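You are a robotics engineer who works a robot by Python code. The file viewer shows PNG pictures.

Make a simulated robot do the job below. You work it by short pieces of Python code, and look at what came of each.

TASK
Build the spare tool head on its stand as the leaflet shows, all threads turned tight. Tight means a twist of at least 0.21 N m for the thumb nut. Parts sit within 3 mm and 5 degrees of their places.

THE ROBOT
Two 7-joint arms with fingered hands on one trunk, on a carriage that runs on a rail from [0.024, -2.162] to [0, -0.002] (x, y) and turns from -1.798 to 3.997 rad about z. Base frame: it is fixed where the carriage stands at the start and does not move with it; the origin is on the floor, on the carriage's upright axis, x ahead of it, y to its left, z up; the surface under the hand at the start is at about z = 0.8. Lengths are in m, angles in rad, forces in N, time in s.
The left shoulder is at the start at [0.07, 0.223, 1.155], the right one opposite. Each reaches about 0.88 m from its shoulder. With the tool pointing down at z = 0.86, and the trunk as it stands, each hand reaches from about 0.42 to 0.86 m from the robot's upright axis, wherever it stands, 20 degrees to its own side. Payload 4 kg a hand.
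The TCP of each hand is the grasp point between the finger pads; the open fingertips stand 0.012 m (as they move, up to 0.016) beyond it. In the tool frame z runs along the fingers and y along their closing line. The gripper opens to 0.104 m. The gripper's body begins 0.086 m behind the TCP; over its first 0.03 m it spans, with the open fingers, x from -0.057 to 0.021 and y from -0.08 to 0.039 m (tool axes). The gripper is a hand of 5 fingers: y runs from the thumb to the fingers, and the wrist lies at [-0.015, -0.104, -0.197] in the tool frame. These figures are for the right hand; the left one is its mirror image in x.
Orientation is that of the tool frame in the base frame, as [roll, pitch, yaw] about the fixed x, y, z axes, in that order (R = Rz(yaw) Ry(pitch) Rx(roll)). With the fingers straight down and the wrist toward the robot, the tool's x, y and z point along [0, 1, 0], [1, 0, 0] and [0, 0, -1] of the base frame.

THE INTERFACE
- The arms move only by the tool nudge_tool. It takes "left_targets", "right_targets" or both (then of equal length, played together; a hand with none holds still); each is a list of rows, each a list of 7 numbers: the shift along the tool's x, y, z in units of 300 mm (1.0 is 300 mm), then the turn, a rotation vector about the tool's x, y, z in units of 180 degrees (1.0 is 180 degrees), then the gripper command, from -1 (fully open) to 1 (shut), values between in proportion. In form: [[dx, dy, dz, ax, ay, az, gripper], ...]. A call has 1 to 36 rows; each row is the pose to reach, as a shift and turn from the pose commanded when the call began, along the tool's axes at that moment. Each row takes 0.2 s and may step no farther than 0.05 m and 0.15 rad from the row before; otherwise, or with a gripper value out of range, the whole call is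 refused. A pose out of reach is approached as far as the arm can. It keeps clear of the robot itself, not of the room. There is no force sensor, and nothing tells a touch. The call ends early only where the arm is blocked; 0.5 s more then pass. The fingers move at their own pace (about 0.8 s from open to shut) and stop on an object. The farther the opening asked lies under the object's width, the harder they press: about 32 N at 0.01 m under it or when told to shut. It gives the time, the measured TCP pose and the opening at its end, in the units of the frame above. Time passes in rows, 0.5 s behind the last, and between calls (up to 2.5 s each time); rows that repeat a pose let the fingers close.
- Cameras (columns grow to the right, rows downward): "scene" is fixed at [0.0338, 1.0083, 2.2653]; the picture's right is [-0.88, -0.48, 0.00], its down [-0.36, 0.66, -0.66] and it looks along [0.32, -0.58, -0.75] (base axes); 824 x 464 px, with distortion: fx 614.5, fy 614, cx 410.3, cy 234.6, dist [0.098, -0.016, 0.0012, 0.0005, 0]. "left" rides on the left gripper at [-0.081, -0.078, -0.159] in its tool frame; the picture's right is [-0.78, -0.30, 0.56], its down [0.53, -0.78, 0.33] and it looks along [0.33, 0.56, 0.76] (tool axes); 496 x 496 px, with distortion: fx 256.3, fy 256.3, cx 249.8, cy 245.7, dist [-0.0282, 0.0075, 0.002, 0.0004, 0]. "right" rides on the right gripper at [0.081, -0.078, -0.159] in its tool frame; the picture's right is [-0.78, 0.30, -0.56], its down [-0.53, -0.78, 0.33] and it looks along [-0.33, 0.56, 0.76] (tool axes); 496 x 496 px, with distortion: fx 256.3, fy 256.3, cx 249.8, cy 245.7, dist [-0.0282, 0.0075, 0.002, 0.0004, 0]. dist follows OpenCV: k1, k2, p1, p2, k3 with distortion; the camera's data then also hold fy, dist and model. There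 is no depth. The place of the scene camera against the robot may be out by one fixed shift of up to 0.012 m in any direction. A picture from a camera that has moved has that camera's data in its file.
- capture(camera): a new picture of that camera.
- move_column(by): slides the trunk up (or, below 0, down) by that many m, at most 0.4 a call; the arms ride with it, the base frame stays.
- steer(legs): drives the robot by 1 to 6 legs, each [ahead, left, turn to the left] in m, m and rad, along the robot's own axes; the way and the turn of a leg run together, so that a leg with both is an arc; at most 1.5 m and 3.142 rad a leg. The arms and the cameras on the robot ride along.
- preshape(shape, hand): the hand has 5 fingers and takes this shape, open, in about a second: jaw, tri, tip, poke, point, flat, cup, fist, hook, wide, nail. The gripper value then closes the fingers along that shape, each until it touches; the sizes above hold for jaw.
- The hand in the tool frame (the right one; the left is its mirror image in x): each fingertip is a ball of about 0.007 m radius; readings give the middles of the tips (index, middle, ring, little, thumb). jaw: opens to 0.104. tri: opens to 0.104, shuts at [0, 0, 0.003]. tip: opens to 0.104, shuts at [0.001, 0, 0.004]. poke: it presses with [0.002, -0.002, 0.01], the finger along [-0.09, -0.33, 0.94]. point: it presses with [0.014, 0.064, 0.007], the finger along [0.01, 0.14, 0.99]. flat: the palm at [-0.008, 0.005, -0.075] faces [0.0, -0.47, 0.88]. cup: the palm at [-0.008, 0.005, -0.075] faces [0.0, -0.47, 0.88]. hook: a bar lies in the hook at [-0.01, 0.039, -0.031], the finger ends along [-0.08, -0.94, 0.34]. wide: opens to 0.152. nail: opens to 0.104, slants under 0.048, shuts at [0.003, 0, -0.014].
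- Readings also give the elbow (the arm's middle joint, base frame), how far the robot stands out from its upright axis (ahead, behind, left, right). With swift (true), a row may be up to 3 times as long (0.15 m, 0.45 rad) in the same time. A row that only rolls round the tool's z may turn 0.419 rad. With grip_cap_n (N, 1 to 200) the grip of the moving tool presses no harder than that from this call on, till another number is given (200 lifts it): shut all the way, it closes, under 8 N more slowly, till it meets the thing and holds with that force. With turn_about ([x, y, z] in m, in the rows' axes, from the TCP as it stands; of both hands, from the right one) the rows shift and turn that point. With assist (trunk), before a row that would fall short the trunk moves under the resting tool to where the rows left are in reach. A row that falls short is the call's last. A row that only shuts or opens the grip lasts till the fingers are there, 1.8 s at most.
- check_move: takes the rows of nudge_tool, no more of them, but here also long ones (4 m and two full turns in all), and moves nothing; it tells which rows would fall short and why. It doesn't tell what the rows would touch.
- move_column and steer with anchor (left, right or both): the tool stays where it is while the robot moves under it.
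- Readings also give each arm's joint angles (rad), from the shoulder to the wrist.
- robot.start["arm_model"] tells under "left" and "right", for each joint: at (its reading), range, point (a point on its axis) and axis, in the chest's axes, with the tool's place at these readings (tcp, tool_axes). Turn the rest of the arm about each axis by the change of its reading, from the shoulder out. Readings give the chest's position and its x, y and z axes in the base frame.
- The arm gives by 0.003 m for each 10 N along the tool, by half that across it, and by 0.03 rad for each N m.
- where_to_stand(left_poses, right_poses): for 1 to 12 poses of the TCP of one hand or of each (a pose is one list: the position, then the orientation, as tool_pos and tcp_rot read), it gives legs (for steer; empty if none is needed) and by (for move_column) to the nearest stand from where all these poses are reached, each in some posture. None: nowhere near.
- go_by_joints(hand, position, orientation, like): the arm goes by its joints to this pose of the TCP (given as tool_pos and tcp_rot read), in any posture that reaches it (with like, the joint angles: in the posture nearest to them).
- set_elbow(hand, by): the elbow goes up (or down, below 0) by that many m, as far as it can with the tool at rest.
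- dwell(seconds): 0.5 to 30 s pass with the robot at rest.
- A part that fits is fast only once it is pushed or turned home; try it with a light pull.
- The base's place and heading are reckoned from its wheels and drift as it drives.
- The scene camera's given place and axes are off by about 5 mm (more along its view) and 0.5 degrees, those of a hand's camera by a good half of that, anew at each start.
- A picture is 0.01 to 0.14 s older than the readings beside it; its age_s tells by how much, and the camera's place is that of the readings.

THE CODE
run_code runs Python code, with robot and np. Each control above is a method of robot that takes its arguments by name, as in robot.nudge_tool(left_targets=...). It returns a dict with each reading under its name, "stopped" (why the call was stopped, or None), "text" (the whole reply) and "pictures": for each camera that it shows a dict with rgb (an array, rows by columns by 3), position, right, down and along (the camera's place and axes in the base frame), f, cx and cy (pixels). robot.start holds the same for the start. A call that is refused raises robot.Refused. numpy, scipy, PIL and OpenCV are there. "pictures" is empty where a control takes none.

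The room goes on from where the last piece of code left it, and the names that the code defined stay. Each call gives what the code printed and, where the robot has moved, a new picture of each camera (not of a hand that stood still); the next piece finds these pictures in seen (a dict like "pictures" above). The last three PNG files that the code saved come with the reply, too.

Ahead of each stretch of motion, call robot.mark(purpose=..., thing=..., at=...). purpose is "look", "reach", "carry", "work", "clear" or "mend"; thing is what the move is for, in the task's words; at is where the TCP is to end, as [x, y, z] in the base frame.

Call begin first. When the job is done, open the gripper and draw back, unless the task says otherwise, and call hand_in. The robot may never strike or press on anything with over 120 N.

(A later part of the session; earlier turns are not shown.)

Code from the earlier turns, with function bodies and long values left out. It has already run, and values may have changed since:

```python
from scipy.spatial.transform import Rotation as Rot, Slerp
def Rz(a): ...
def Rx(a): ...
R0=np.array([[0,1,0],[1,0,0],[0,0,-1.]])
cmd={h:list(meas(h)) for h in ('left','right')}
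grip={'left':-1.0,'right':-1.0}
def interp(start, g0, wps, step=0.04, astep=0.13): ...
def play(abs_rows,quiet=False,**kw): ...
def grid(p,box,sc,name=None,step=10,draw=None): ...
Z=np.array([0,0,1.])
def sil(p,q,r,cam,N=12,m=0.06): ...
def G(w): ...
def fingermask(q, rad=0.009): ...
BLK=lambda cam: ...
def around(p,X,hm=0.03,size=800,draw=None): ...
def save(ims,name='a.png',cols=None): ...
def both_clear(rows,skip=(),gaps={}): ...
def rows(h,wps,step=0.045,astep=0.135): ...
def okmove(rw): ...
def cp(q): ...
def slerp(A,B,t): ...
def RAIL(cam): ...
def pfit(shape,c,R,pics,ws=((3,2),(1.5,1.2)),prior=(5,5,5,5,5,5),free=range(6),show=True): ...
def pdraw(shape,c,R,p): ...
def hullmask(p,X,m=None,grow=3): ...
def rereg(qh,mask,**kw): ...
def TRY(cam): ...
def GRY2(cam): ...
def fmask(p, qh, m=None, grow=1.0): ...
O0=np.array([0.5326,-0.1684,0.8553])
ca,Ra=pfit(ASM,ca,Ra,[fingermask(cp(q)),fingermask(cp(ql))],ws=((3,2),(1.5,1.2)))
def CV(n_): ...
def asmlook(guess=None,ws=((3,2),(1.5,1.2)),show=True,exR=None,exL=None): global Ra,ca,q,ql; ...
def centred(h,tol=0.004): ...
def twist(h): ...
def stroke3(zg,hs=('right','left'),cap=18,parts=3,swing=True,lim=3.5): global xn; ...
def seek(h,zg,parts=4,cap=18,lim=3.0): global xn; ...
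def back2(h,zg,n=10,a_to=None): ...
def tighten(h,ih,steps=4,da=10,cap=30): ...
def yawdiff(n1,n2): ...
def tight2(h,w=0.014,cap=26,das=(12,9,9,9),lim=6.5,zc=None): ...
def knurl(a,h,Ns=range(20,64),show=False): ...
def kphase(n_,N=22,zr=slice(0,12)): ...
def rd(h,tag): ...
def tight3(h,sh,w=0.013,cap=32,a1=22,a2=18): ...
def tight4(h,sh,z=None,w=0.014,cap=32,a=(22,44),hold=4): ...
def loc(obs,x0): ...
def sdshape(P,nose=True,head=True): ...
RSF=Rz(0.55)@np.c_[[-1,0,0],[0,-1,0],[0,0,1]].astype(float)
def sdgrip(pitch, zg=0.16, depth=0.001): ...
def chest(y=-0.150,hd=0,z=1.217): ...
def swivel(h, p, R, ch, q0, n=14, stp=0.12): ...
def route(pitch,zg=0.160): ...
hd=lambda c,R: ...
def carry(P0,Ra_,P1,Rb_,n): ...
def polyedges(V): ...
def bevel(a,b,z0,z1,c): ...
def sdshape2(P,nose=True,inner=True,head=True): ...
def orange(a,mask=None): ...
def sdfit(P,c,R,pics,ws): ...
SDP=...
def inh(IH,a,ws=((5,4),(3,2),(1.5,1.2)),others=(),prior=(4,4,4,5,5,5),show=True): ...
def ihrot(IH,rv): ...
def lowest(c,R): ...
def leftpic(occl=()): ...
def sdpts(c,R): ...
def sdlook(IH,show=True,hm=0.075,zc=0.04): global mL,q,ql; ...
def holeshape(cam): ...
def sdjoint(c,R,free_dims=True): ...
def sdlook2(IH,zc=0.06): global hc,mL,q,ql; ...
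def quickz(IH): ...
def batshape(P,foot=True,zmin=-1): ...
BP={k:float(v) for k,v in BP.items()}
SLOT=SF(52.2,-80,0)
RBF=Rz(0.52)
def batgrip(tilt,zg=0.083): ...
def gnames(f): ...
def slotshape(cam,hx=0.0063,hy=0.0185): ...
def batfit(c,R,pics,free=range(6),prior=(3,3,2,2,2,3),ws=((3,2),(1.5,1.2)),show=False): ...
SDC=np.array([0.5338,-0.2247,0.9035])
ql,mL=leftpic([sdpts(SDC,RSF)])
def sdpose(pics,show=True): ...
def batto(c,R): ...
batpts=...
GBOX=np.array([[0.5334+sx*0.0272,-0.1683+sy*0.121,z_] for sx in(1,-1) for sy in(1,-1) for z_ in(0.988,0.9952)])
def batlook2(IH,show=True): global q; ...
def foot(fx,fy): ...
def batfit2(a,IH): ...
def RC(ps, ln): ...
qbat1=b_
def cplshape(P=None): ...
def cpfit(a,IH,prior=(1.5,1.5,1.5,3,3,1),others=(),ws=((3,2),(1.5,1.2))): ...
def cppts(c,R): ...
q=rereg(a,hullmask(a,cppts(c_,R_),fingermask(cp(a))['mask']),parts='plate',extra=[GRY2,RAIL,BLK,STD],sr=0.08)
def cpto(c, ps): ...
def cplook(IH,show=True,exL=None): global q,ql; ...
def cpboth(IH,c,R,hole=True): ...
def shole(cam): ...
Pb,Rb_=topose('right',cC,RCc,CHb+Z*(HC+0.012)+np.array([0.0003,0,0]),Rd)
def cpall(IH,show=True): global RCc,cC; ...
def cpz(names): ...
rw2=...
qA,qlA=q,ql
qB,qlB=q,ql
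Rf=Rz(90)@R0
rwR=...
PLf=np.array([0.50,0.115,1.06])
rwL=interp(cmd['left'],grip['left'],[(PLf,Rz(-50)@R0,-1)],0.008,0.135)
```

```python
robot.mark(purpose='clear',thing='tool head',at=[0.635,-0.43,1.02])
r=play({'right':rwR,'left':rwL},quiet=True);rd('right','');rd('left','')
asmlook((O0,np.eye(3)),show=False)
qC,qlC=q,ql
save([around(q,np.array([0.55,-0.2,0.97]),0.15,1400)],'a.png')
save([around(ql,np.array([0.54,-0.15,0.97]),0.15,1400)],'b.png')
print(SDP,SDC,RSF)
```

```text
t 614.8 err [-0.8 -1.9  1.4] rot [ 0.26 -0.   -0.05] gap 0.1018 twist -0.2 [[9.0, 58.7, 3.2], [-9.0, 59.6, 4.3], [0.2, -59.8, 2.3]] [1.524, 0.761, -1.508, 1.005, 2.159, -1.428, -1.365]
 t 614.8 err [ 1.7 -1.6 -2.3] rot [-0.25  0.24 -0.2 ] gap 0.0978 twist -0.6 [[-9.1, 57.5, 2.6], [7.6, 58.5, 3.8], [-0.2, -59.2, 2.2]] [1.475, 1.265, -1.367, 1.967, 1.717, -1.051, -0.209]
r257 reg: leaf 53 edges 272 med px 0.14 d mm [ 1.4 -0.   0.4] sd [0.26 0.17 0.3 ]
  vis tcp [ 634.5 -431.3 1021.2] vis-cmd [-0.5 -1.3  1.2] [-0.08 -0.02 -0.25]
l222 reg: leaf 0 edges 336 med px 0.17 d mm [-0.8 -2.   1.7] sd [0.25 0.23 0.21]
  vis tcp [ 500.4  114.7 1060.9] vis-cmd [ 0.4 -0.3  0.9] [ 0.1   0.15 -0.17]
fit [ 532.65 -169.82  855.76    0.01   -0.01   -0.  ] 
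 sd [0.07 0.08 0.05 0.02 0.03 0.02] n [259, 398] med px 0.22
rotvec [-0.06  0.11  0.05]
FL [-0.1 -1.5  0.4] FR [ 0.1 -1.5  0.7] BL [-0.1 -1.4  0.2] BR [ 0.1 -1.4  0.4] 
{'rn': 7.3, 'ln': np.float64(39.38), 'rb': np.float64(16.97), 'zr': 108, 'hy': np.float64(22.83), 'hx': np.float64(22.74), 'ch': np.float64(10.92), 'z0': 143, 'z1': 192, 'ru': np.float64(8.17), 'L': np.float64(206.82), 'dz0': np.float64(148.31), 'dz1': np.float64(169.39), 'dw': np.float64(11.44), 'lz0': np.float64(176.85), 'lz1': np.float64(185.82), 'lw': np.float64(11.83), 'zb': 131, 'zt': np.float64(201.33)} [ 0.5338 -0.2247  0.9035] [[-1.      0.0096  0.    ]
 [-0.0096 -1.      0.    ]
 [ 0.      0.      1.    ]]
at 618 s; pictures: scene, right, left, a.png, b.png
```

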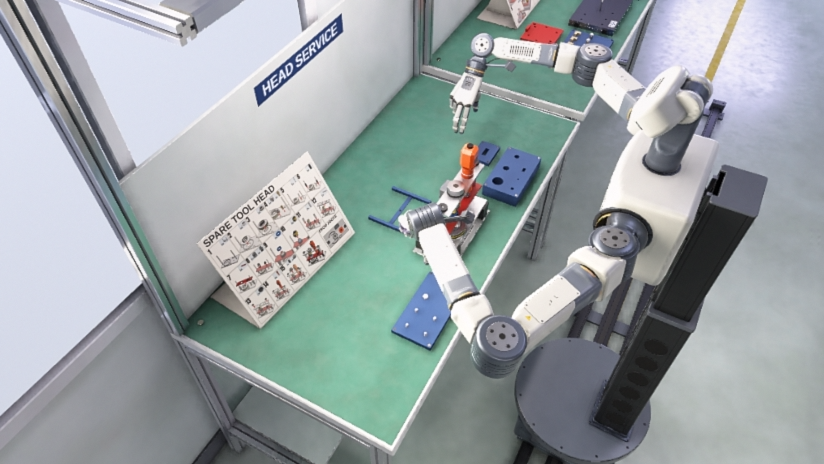

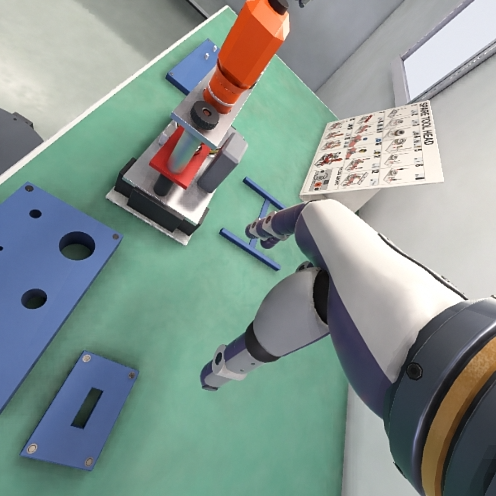

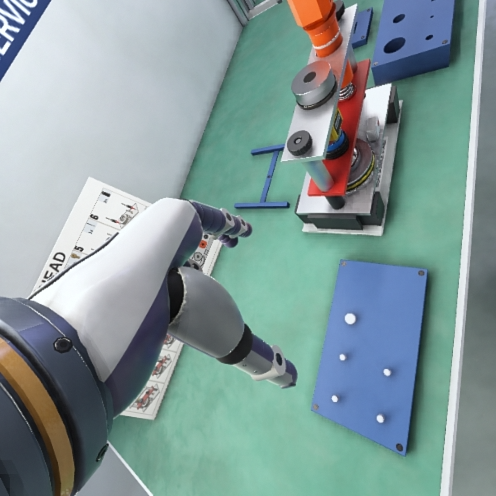

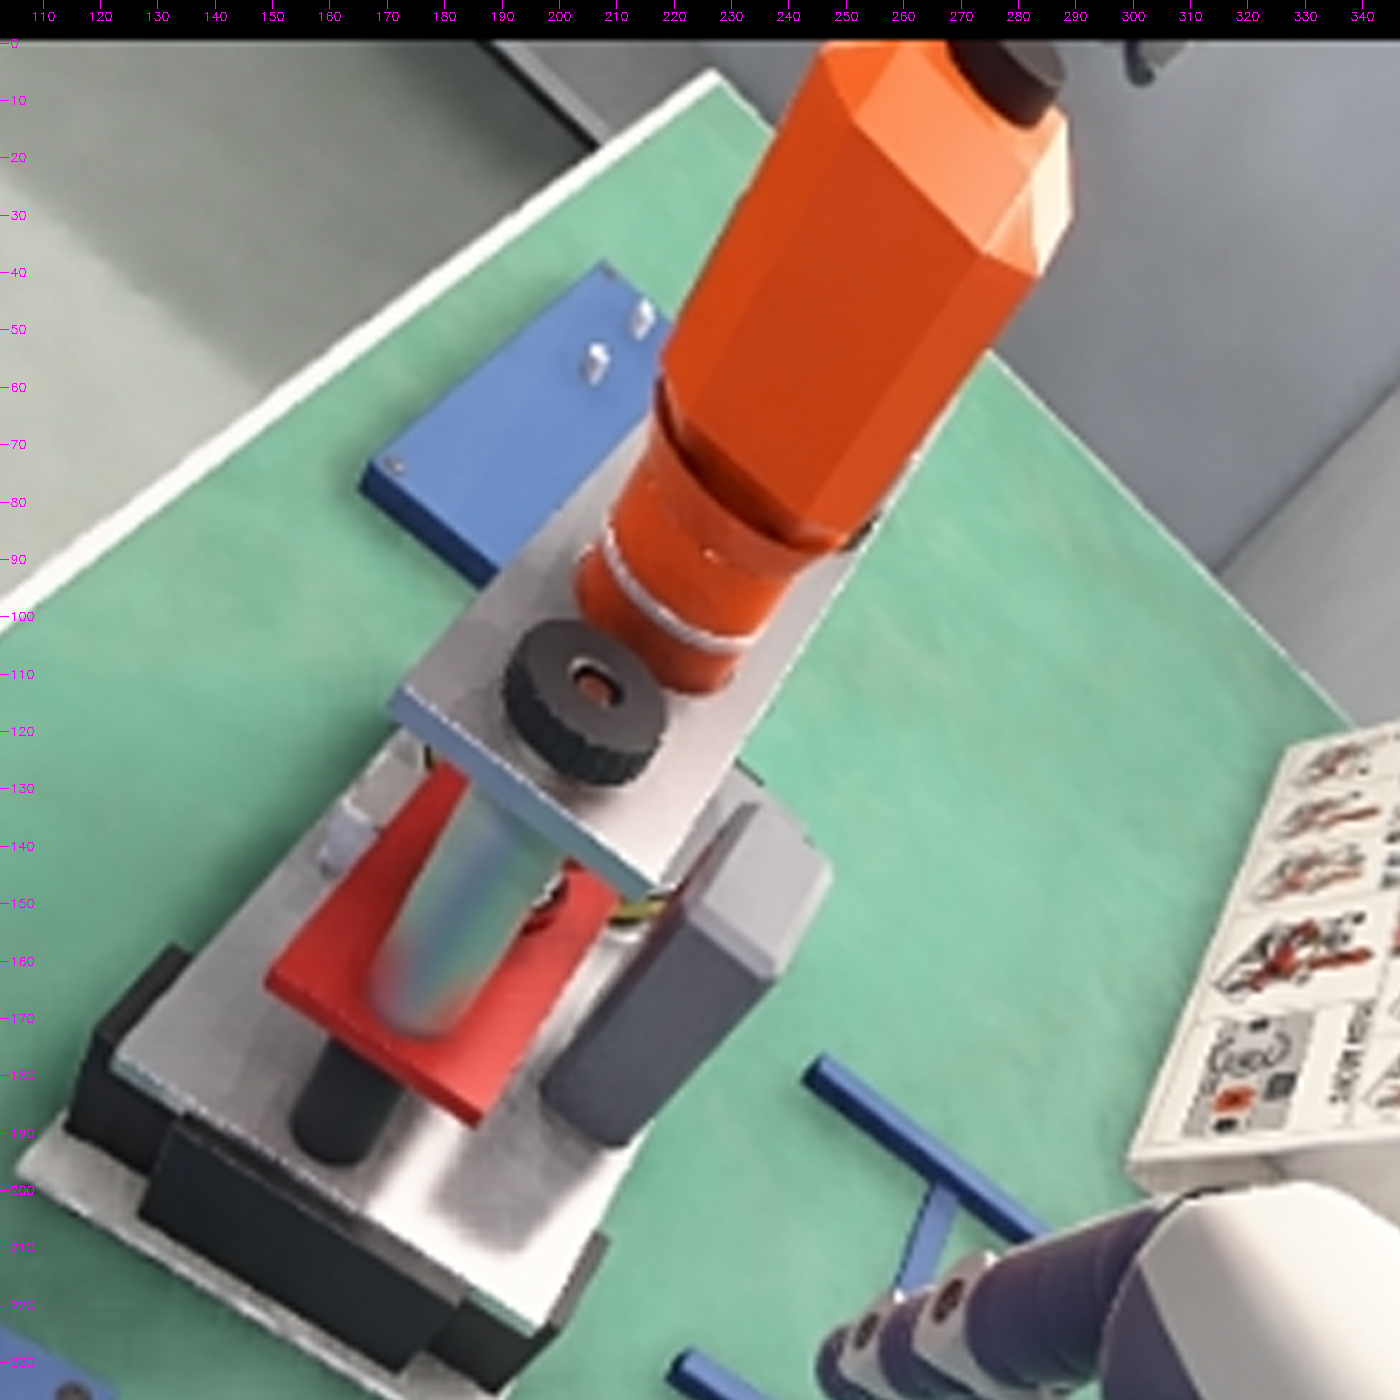

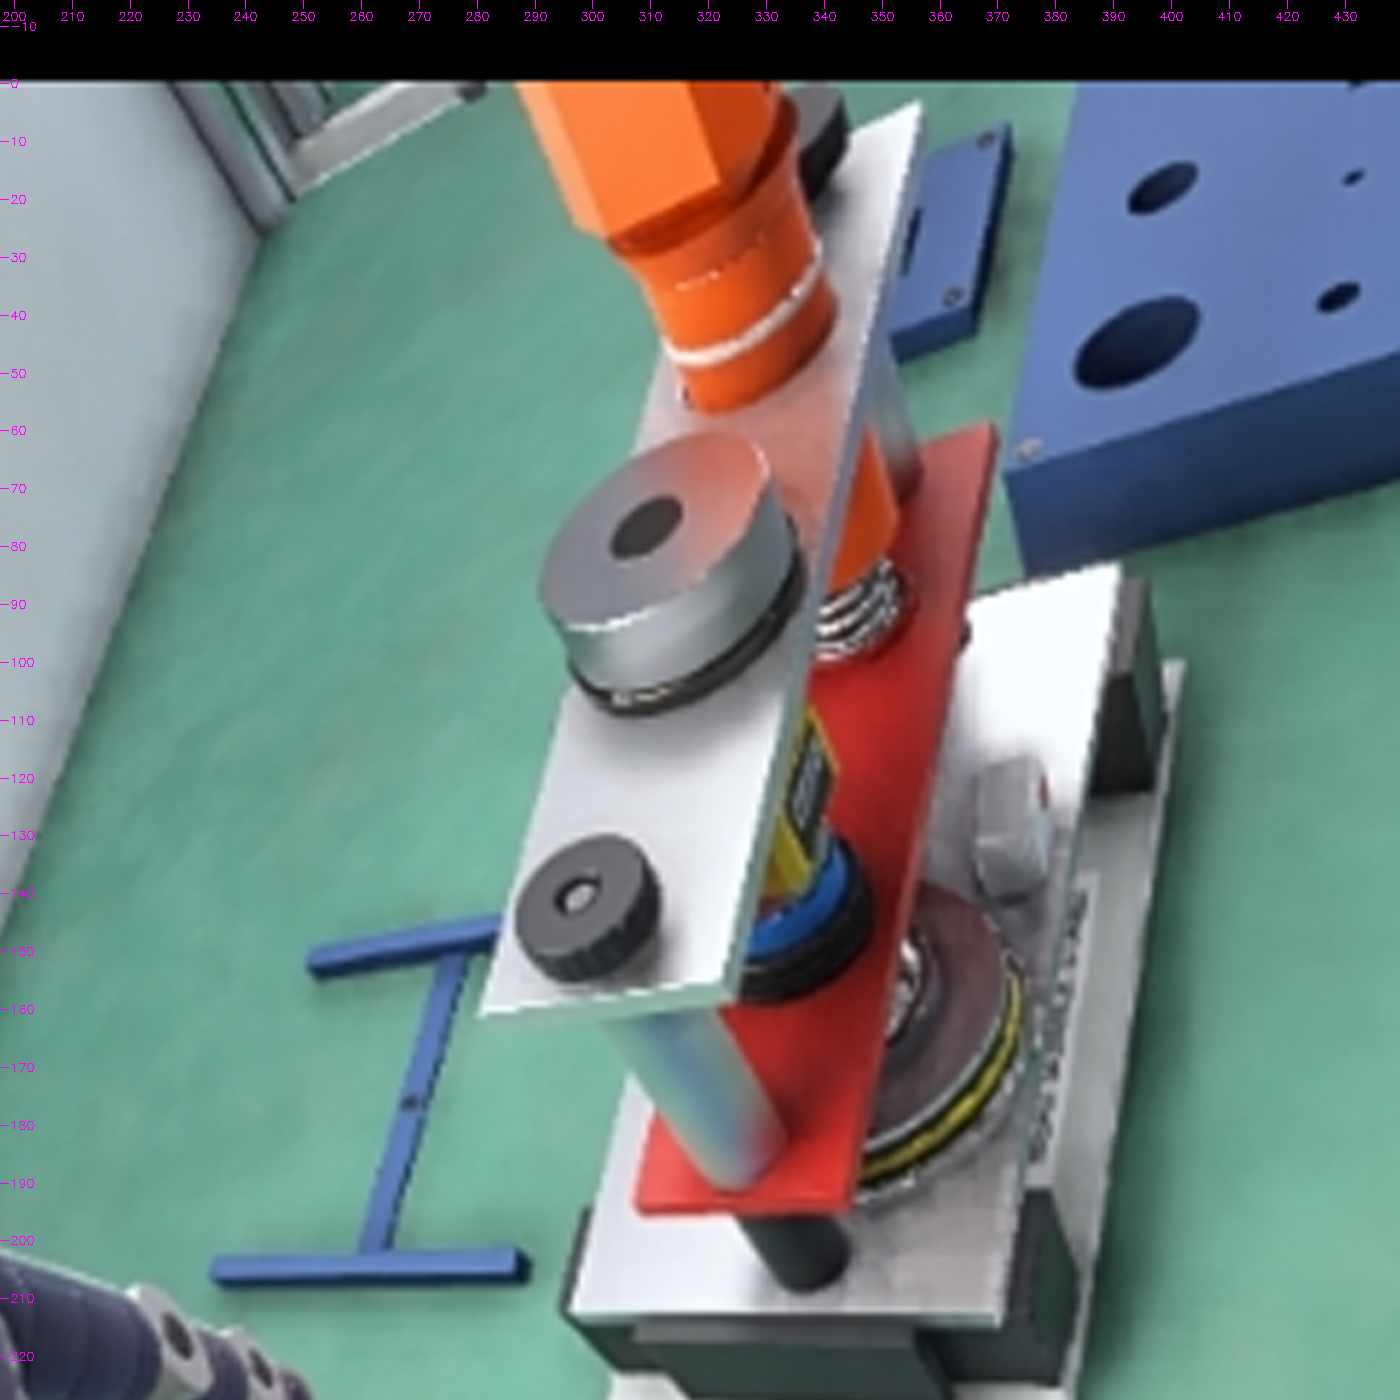

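```python
dS=ca-O0;print('head shift',(dS*1e3).round(1))
# screwdriver head, from two opposite views
sh0=sdshape2(SDP,nose=False);off=np.array([0,0,0.165])
def shh(cam):
    return [(W_-off,T_) for W_,T_ in sh0(cam+off) if W_[:,2].min()>0.125]
ps_=[]
for p_ in (qC,qlC,qB):
    b=cp(p_);b['mask']=fmask(p_,p_,fingermask(cp(p_))['mask']) if p_ is not qB else fingermask(cp(p_),0.011)['mask'];ps_.append(b)
cS,RS_f=pfit(shh,SDC+off+dS,RSF.copy(),ps_,prior=(3,3,3,2,2,5),ws=((3,2),(1.5,1.2)))
print('screwdriver off',((cS-SDC-off-dS)*1e3).round(1),'rot',np.degrees(Rot.from_matrix(RS_f@RSF.T).as_rotvec()).round(2))
ims=[around(p_,cS,0.06,660,draw=[pdraw(shh,cS,RS_f,p_)]) for p_ in ps_]
pb=[]
for p_ in (qC,qB):
    b=cp(p_);b['mask']=hullmask(p_,GBOX+dS,fingermask(cp(p_))['mask'],2);b['mask']=hullmask(p_,cppts(np.array([0.533,-0.146,1.02]),np.eye(3)),b['mask'],2);pb.append(b)
cB,RB_=batfit(SLOT-Z*0.0065+dS,RBF.copy(),pb+[qbat1],prior=(1.5,1.5,3,1,1,1),ws=((2,),(1.2,)))
print('battery foot - seat',((cB-SLOT+Z*0.0065-dS)*1e3).round(1),'rot',np.degrees(Rot.from_matrix(RB_@RBF.T).as_rotvec()).round(2))
ims+=[around(p_,SLOT+Z*0.05,0.06,660,draw=[pdraw(batshape(BP),cB,RB_,p_)]) for p_ in (qC,qB)]
pc=[]
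for p_ in (qlC,qB,qA): pc.append(fingermask(cp(p_)))
cC,RCc=pfit(cplshape(),np.array([0.533,-0.146,1.0198]),np.eye(3),pc,free=range(5),prior=(2,2,2,2,2,1))
print('coupling',(cC*1e3).round(1),np.degrees(np.arcsin(RCc[:2,2])).round(2))
ims+=[around(qlC,cC-Z*0.01,0.04,660,draw=[pdraw(cplshape(),cC,RCc,qlC)])]
save(ims,'a.png',cols=3)
```

```text
head shift [ 0.1 -1.4  0.5]
fit [ 534.11 -225.65 1069.35    0.32    0.04   -0.3 ] 
 sd [0.11 0.26 0.22 0.52 0.18 0.31] n [40, 9, 67] med px 0.19
screwdriver off [0.3 0.5 0.4] rot [2.89 0.18 1.56]
battery foot - seat [ 0.7  1.2 -0.3] rot [ 0.08 -0.27 -0.96]
fit [ 532.49 -145.76 1021.38    0.27   -0.09    0.  ] 
 sd [0.07 0.07 0.1  0.21 0.21 0.  ] n [87, 87, 62] med px 0.2
coupling [ 532.5 -145.8 1021.4] [ 0.02 -1.24]
at 618 s; pictures: a.png
```

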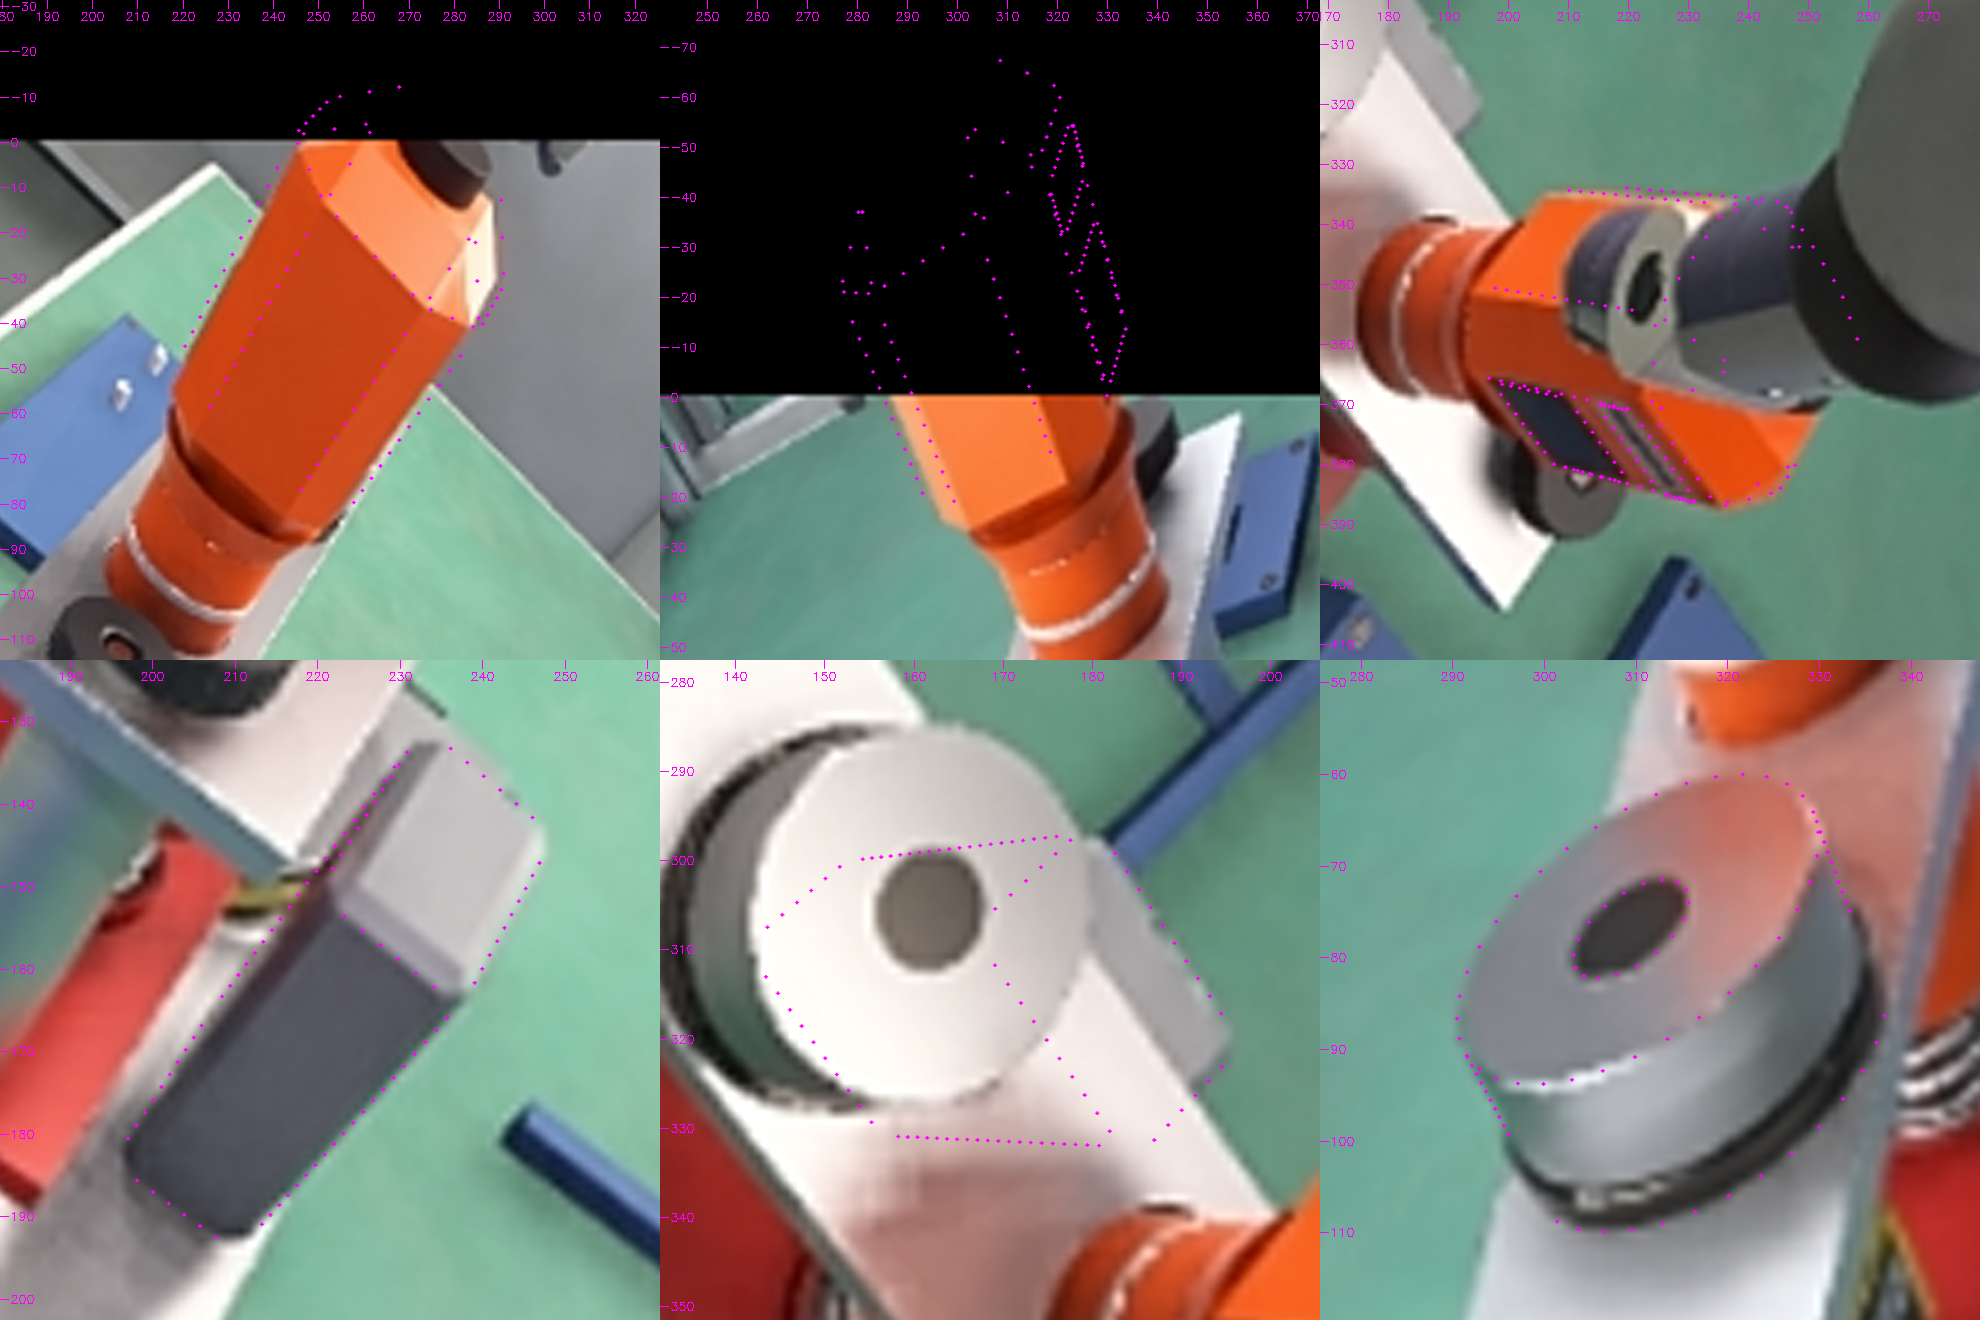

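```python
def headreg(n_):
    a=CV(n_);m=hullmask(a,cppts(np.array([0.533,-0.146,1.02]),np.eye(3)),fingermask(cp(a))['mask']);m=hullmask(a,sdpts(SDC,RSF),m);m=hullmask(a,batpts(SLOT-Z*0.0065,RBF),m)
    return rereg(a,m,parts='plate',extra=[GRY2,RAIL,BLK] if n_[0]=='r' else [GRY2,RAIL,TRY],sr=0.08)
HV={n_:headreg(n_) for n_ in ('r255','l220','r256','l221','r257','l222','r242')}
for n_ in ('r255','l220','r256','l221','l222'):
    b=fingermask(cp(HV[n_]))
    c_,_=pfit(cplshape(),np.array([0.5332,-0.1461,1.0198]),np.eye(3),[b],free=[0,2],prior=(1,1,3,1,1,1),ws=((3,2),(1.5,1.2)),show=False);print(n_,(c_*1e3).round(2))
sh0=sdshape2(SDP,nose=False)
def shh(cam):
    L=[(W_-off,T_) for W_,T_ in sh0(cam+off) if W_[:,2].min()>0.125]
    return L+[(W_-off,T_) for W_,T_ in sil(Z*0.104,Z*0.113,SDP['rb']/1e3,cam+off,6)]
ps_=[fingermask(cp(HV[n_]),0.011) for n_ in ('r257','l222','r256','r242')]
for dy in (0,0.003):
    cS,RS_f=pfit(shh,SDC+off+np.array([0,dy,0]),Rx(-dy*330)@RSF,ps_,prior=(3,3,2,1,1,5),ws=((4,3),(2,),(1.2,)))
    print('screwdriver head off',((cS-SDC-off)*1e3).round(1),'rot',np.degrees(Rot.from_matrix(RS_f@RSF.T).as_rotvec()).round(2))
save([around(p_,cS-Z*0.01,0.065,900,draw=[pdraw(shh,cS,RS_f,p_)]) for p_ in ps_],'a.png',cols=2)
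```

```text
r255 reg: leaf 34 edges 191 med px 0.14 d mm [-1.1  1.5 -0.4] sd [0.07 0.19 0.12]
  vis tcp [ 529.6 -146.  1013.2] vis-cmd [-2.7  0.2  0.1] [ 0.02  0.05 -0.11]
l220 reg: leaf 1 edges 282 med px 0.19 d mm [-1.6 -0.7 -0.3] sd [0.15 0.25 0.12]
  vis tcp [ 503.    57.5 1035.6] vis-cmd [-0.   1.5 -0.4] [-0.14 -0.19 -0.16]
r256 reg: leaf 65 edges 293 med px 0.15 d mm [-1.4  1.6  0.8] sd [0.14 0.25 0.17]
  vis tcp [ 523.1 -134.5 1166.9] vis-cmd [-1.9  0.5  1.9] [ 0.02  0.08 -0.15]
l221 reg: leaf 1 edges 287 med px 0.17 d mm [-1.8 -0.2 -0.4] sd [0.15 0.26 0.12]
  vis tcp [ 503.2   58.  1035.4] vis-cmd [ 0.2  2.  -0.6] [-0.2  -0.2  -0.17]
r257 reg: leaf 52 edges 260 med px 0.15 d mm [1.4 0.  0.8] sd [0.23 0.16 0.23]
  vis tcp [ 634.4 -431.3 1021.5] vis-cmd [-0.6 -1.3  1.5] [-0.1  -0.   -0.25]
l222 reg: leaf 0 edges 307 med px 0.2 d mm [-1.2 -0.3  0.7] sd [0.19 0.31 0.17]
  vis tcp [ 500.1  115.7 1060. ] vis-cmd [0.1 0.7 0. ] [-0.06  0.1  -0.25]
r242 reg: leaf 73 edges 201 med px 0.11 d mm [1.  1.1 1.9] sd [0.17 0.09 0.12]
  vis tcp [ 617.1 -299.7  986. ] vis-cmd [-0.9  0.3  1. ] [-0.2  -0.02 -0.14]
r255 [ 532.98 -146.1  1019.79]
l220 [ 532.75 -146.1  1019.96]
r256 [ 533.77 -146.1  1018.  ]
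l221 [ 533.03 -146.1  1019.72]
l222 [ 532.72 -146.1  1020.4 ]
fit [ 534.19 -226.54 1068.14    0.04   -0.02    0.05] 
 sd [0.04 0.12 0.1  0.15 0.06 0.18] n [56, 24, 78, 52] med px 0.25
screwdriver head off [ 0.4 -1.8 -0.4] rot [-0.62 -0.22  2.06]
fit [ 534.21 -226.52 1068.1     0.19   -0.01    0.19] 
 sd [0.05 0.12 0.1  0.15 0.06 0.18] n [55, 22, 78, 50] med px 0.24
screwdriver head off [ 0.4 -1.8 -0.4] rot [-0.66 -0.21  2.03]
at 618 s; pictures: a.png
```

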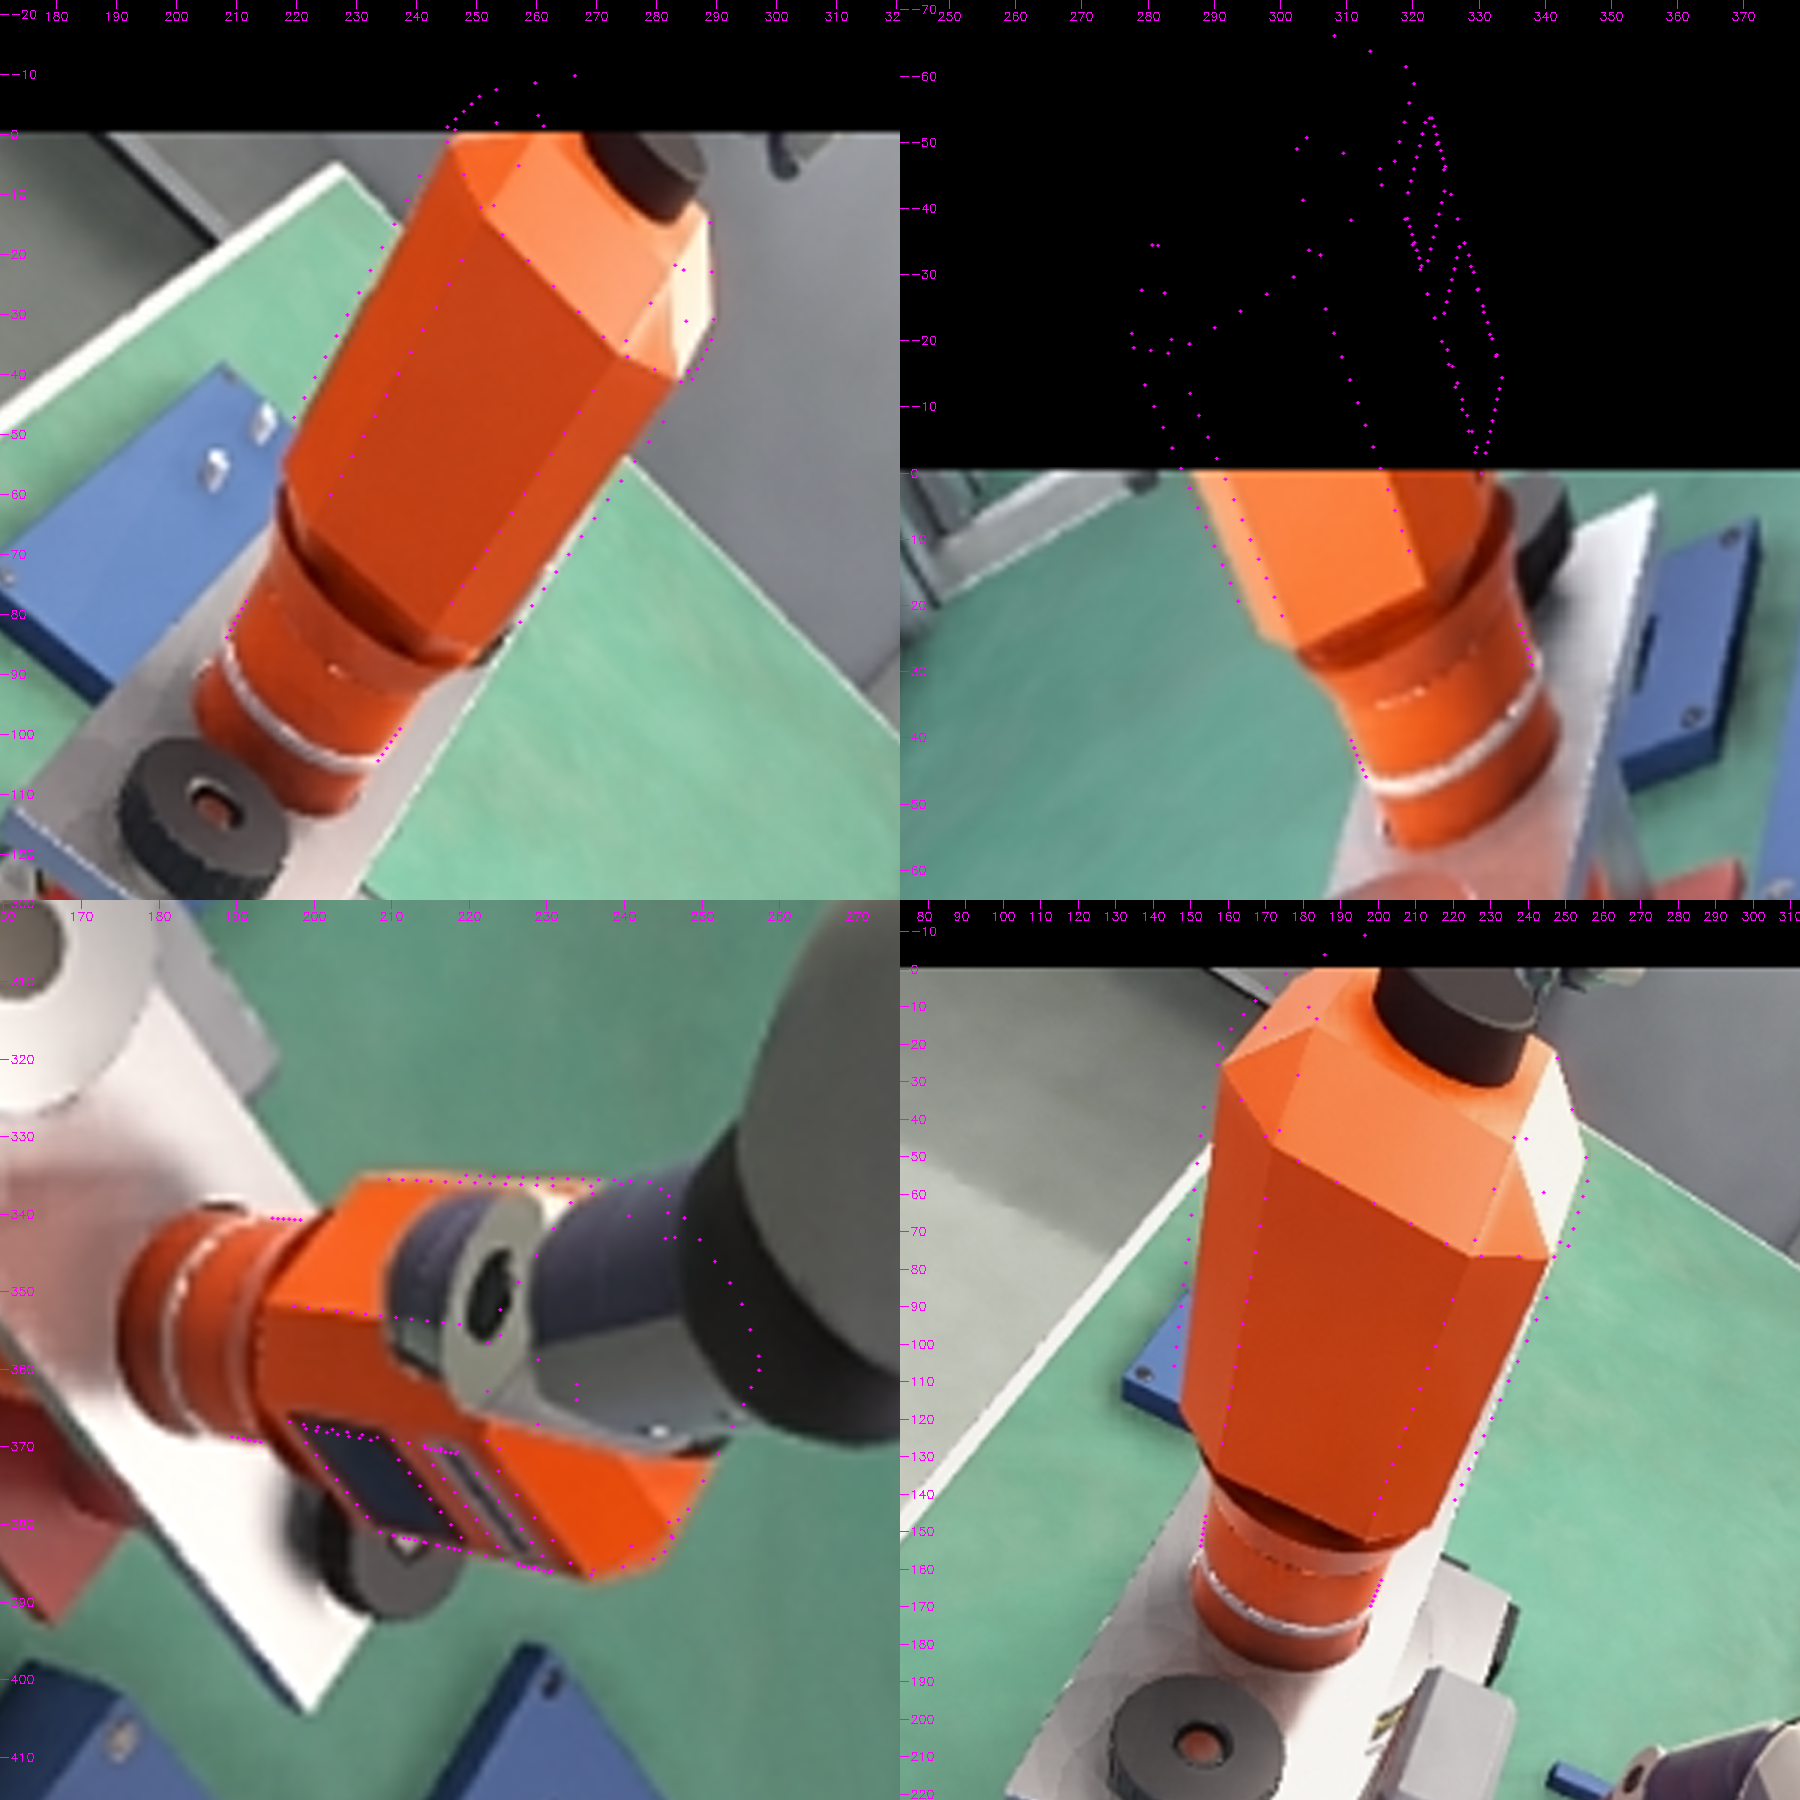

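Request:
hand_in()

```text
Handed in.
```

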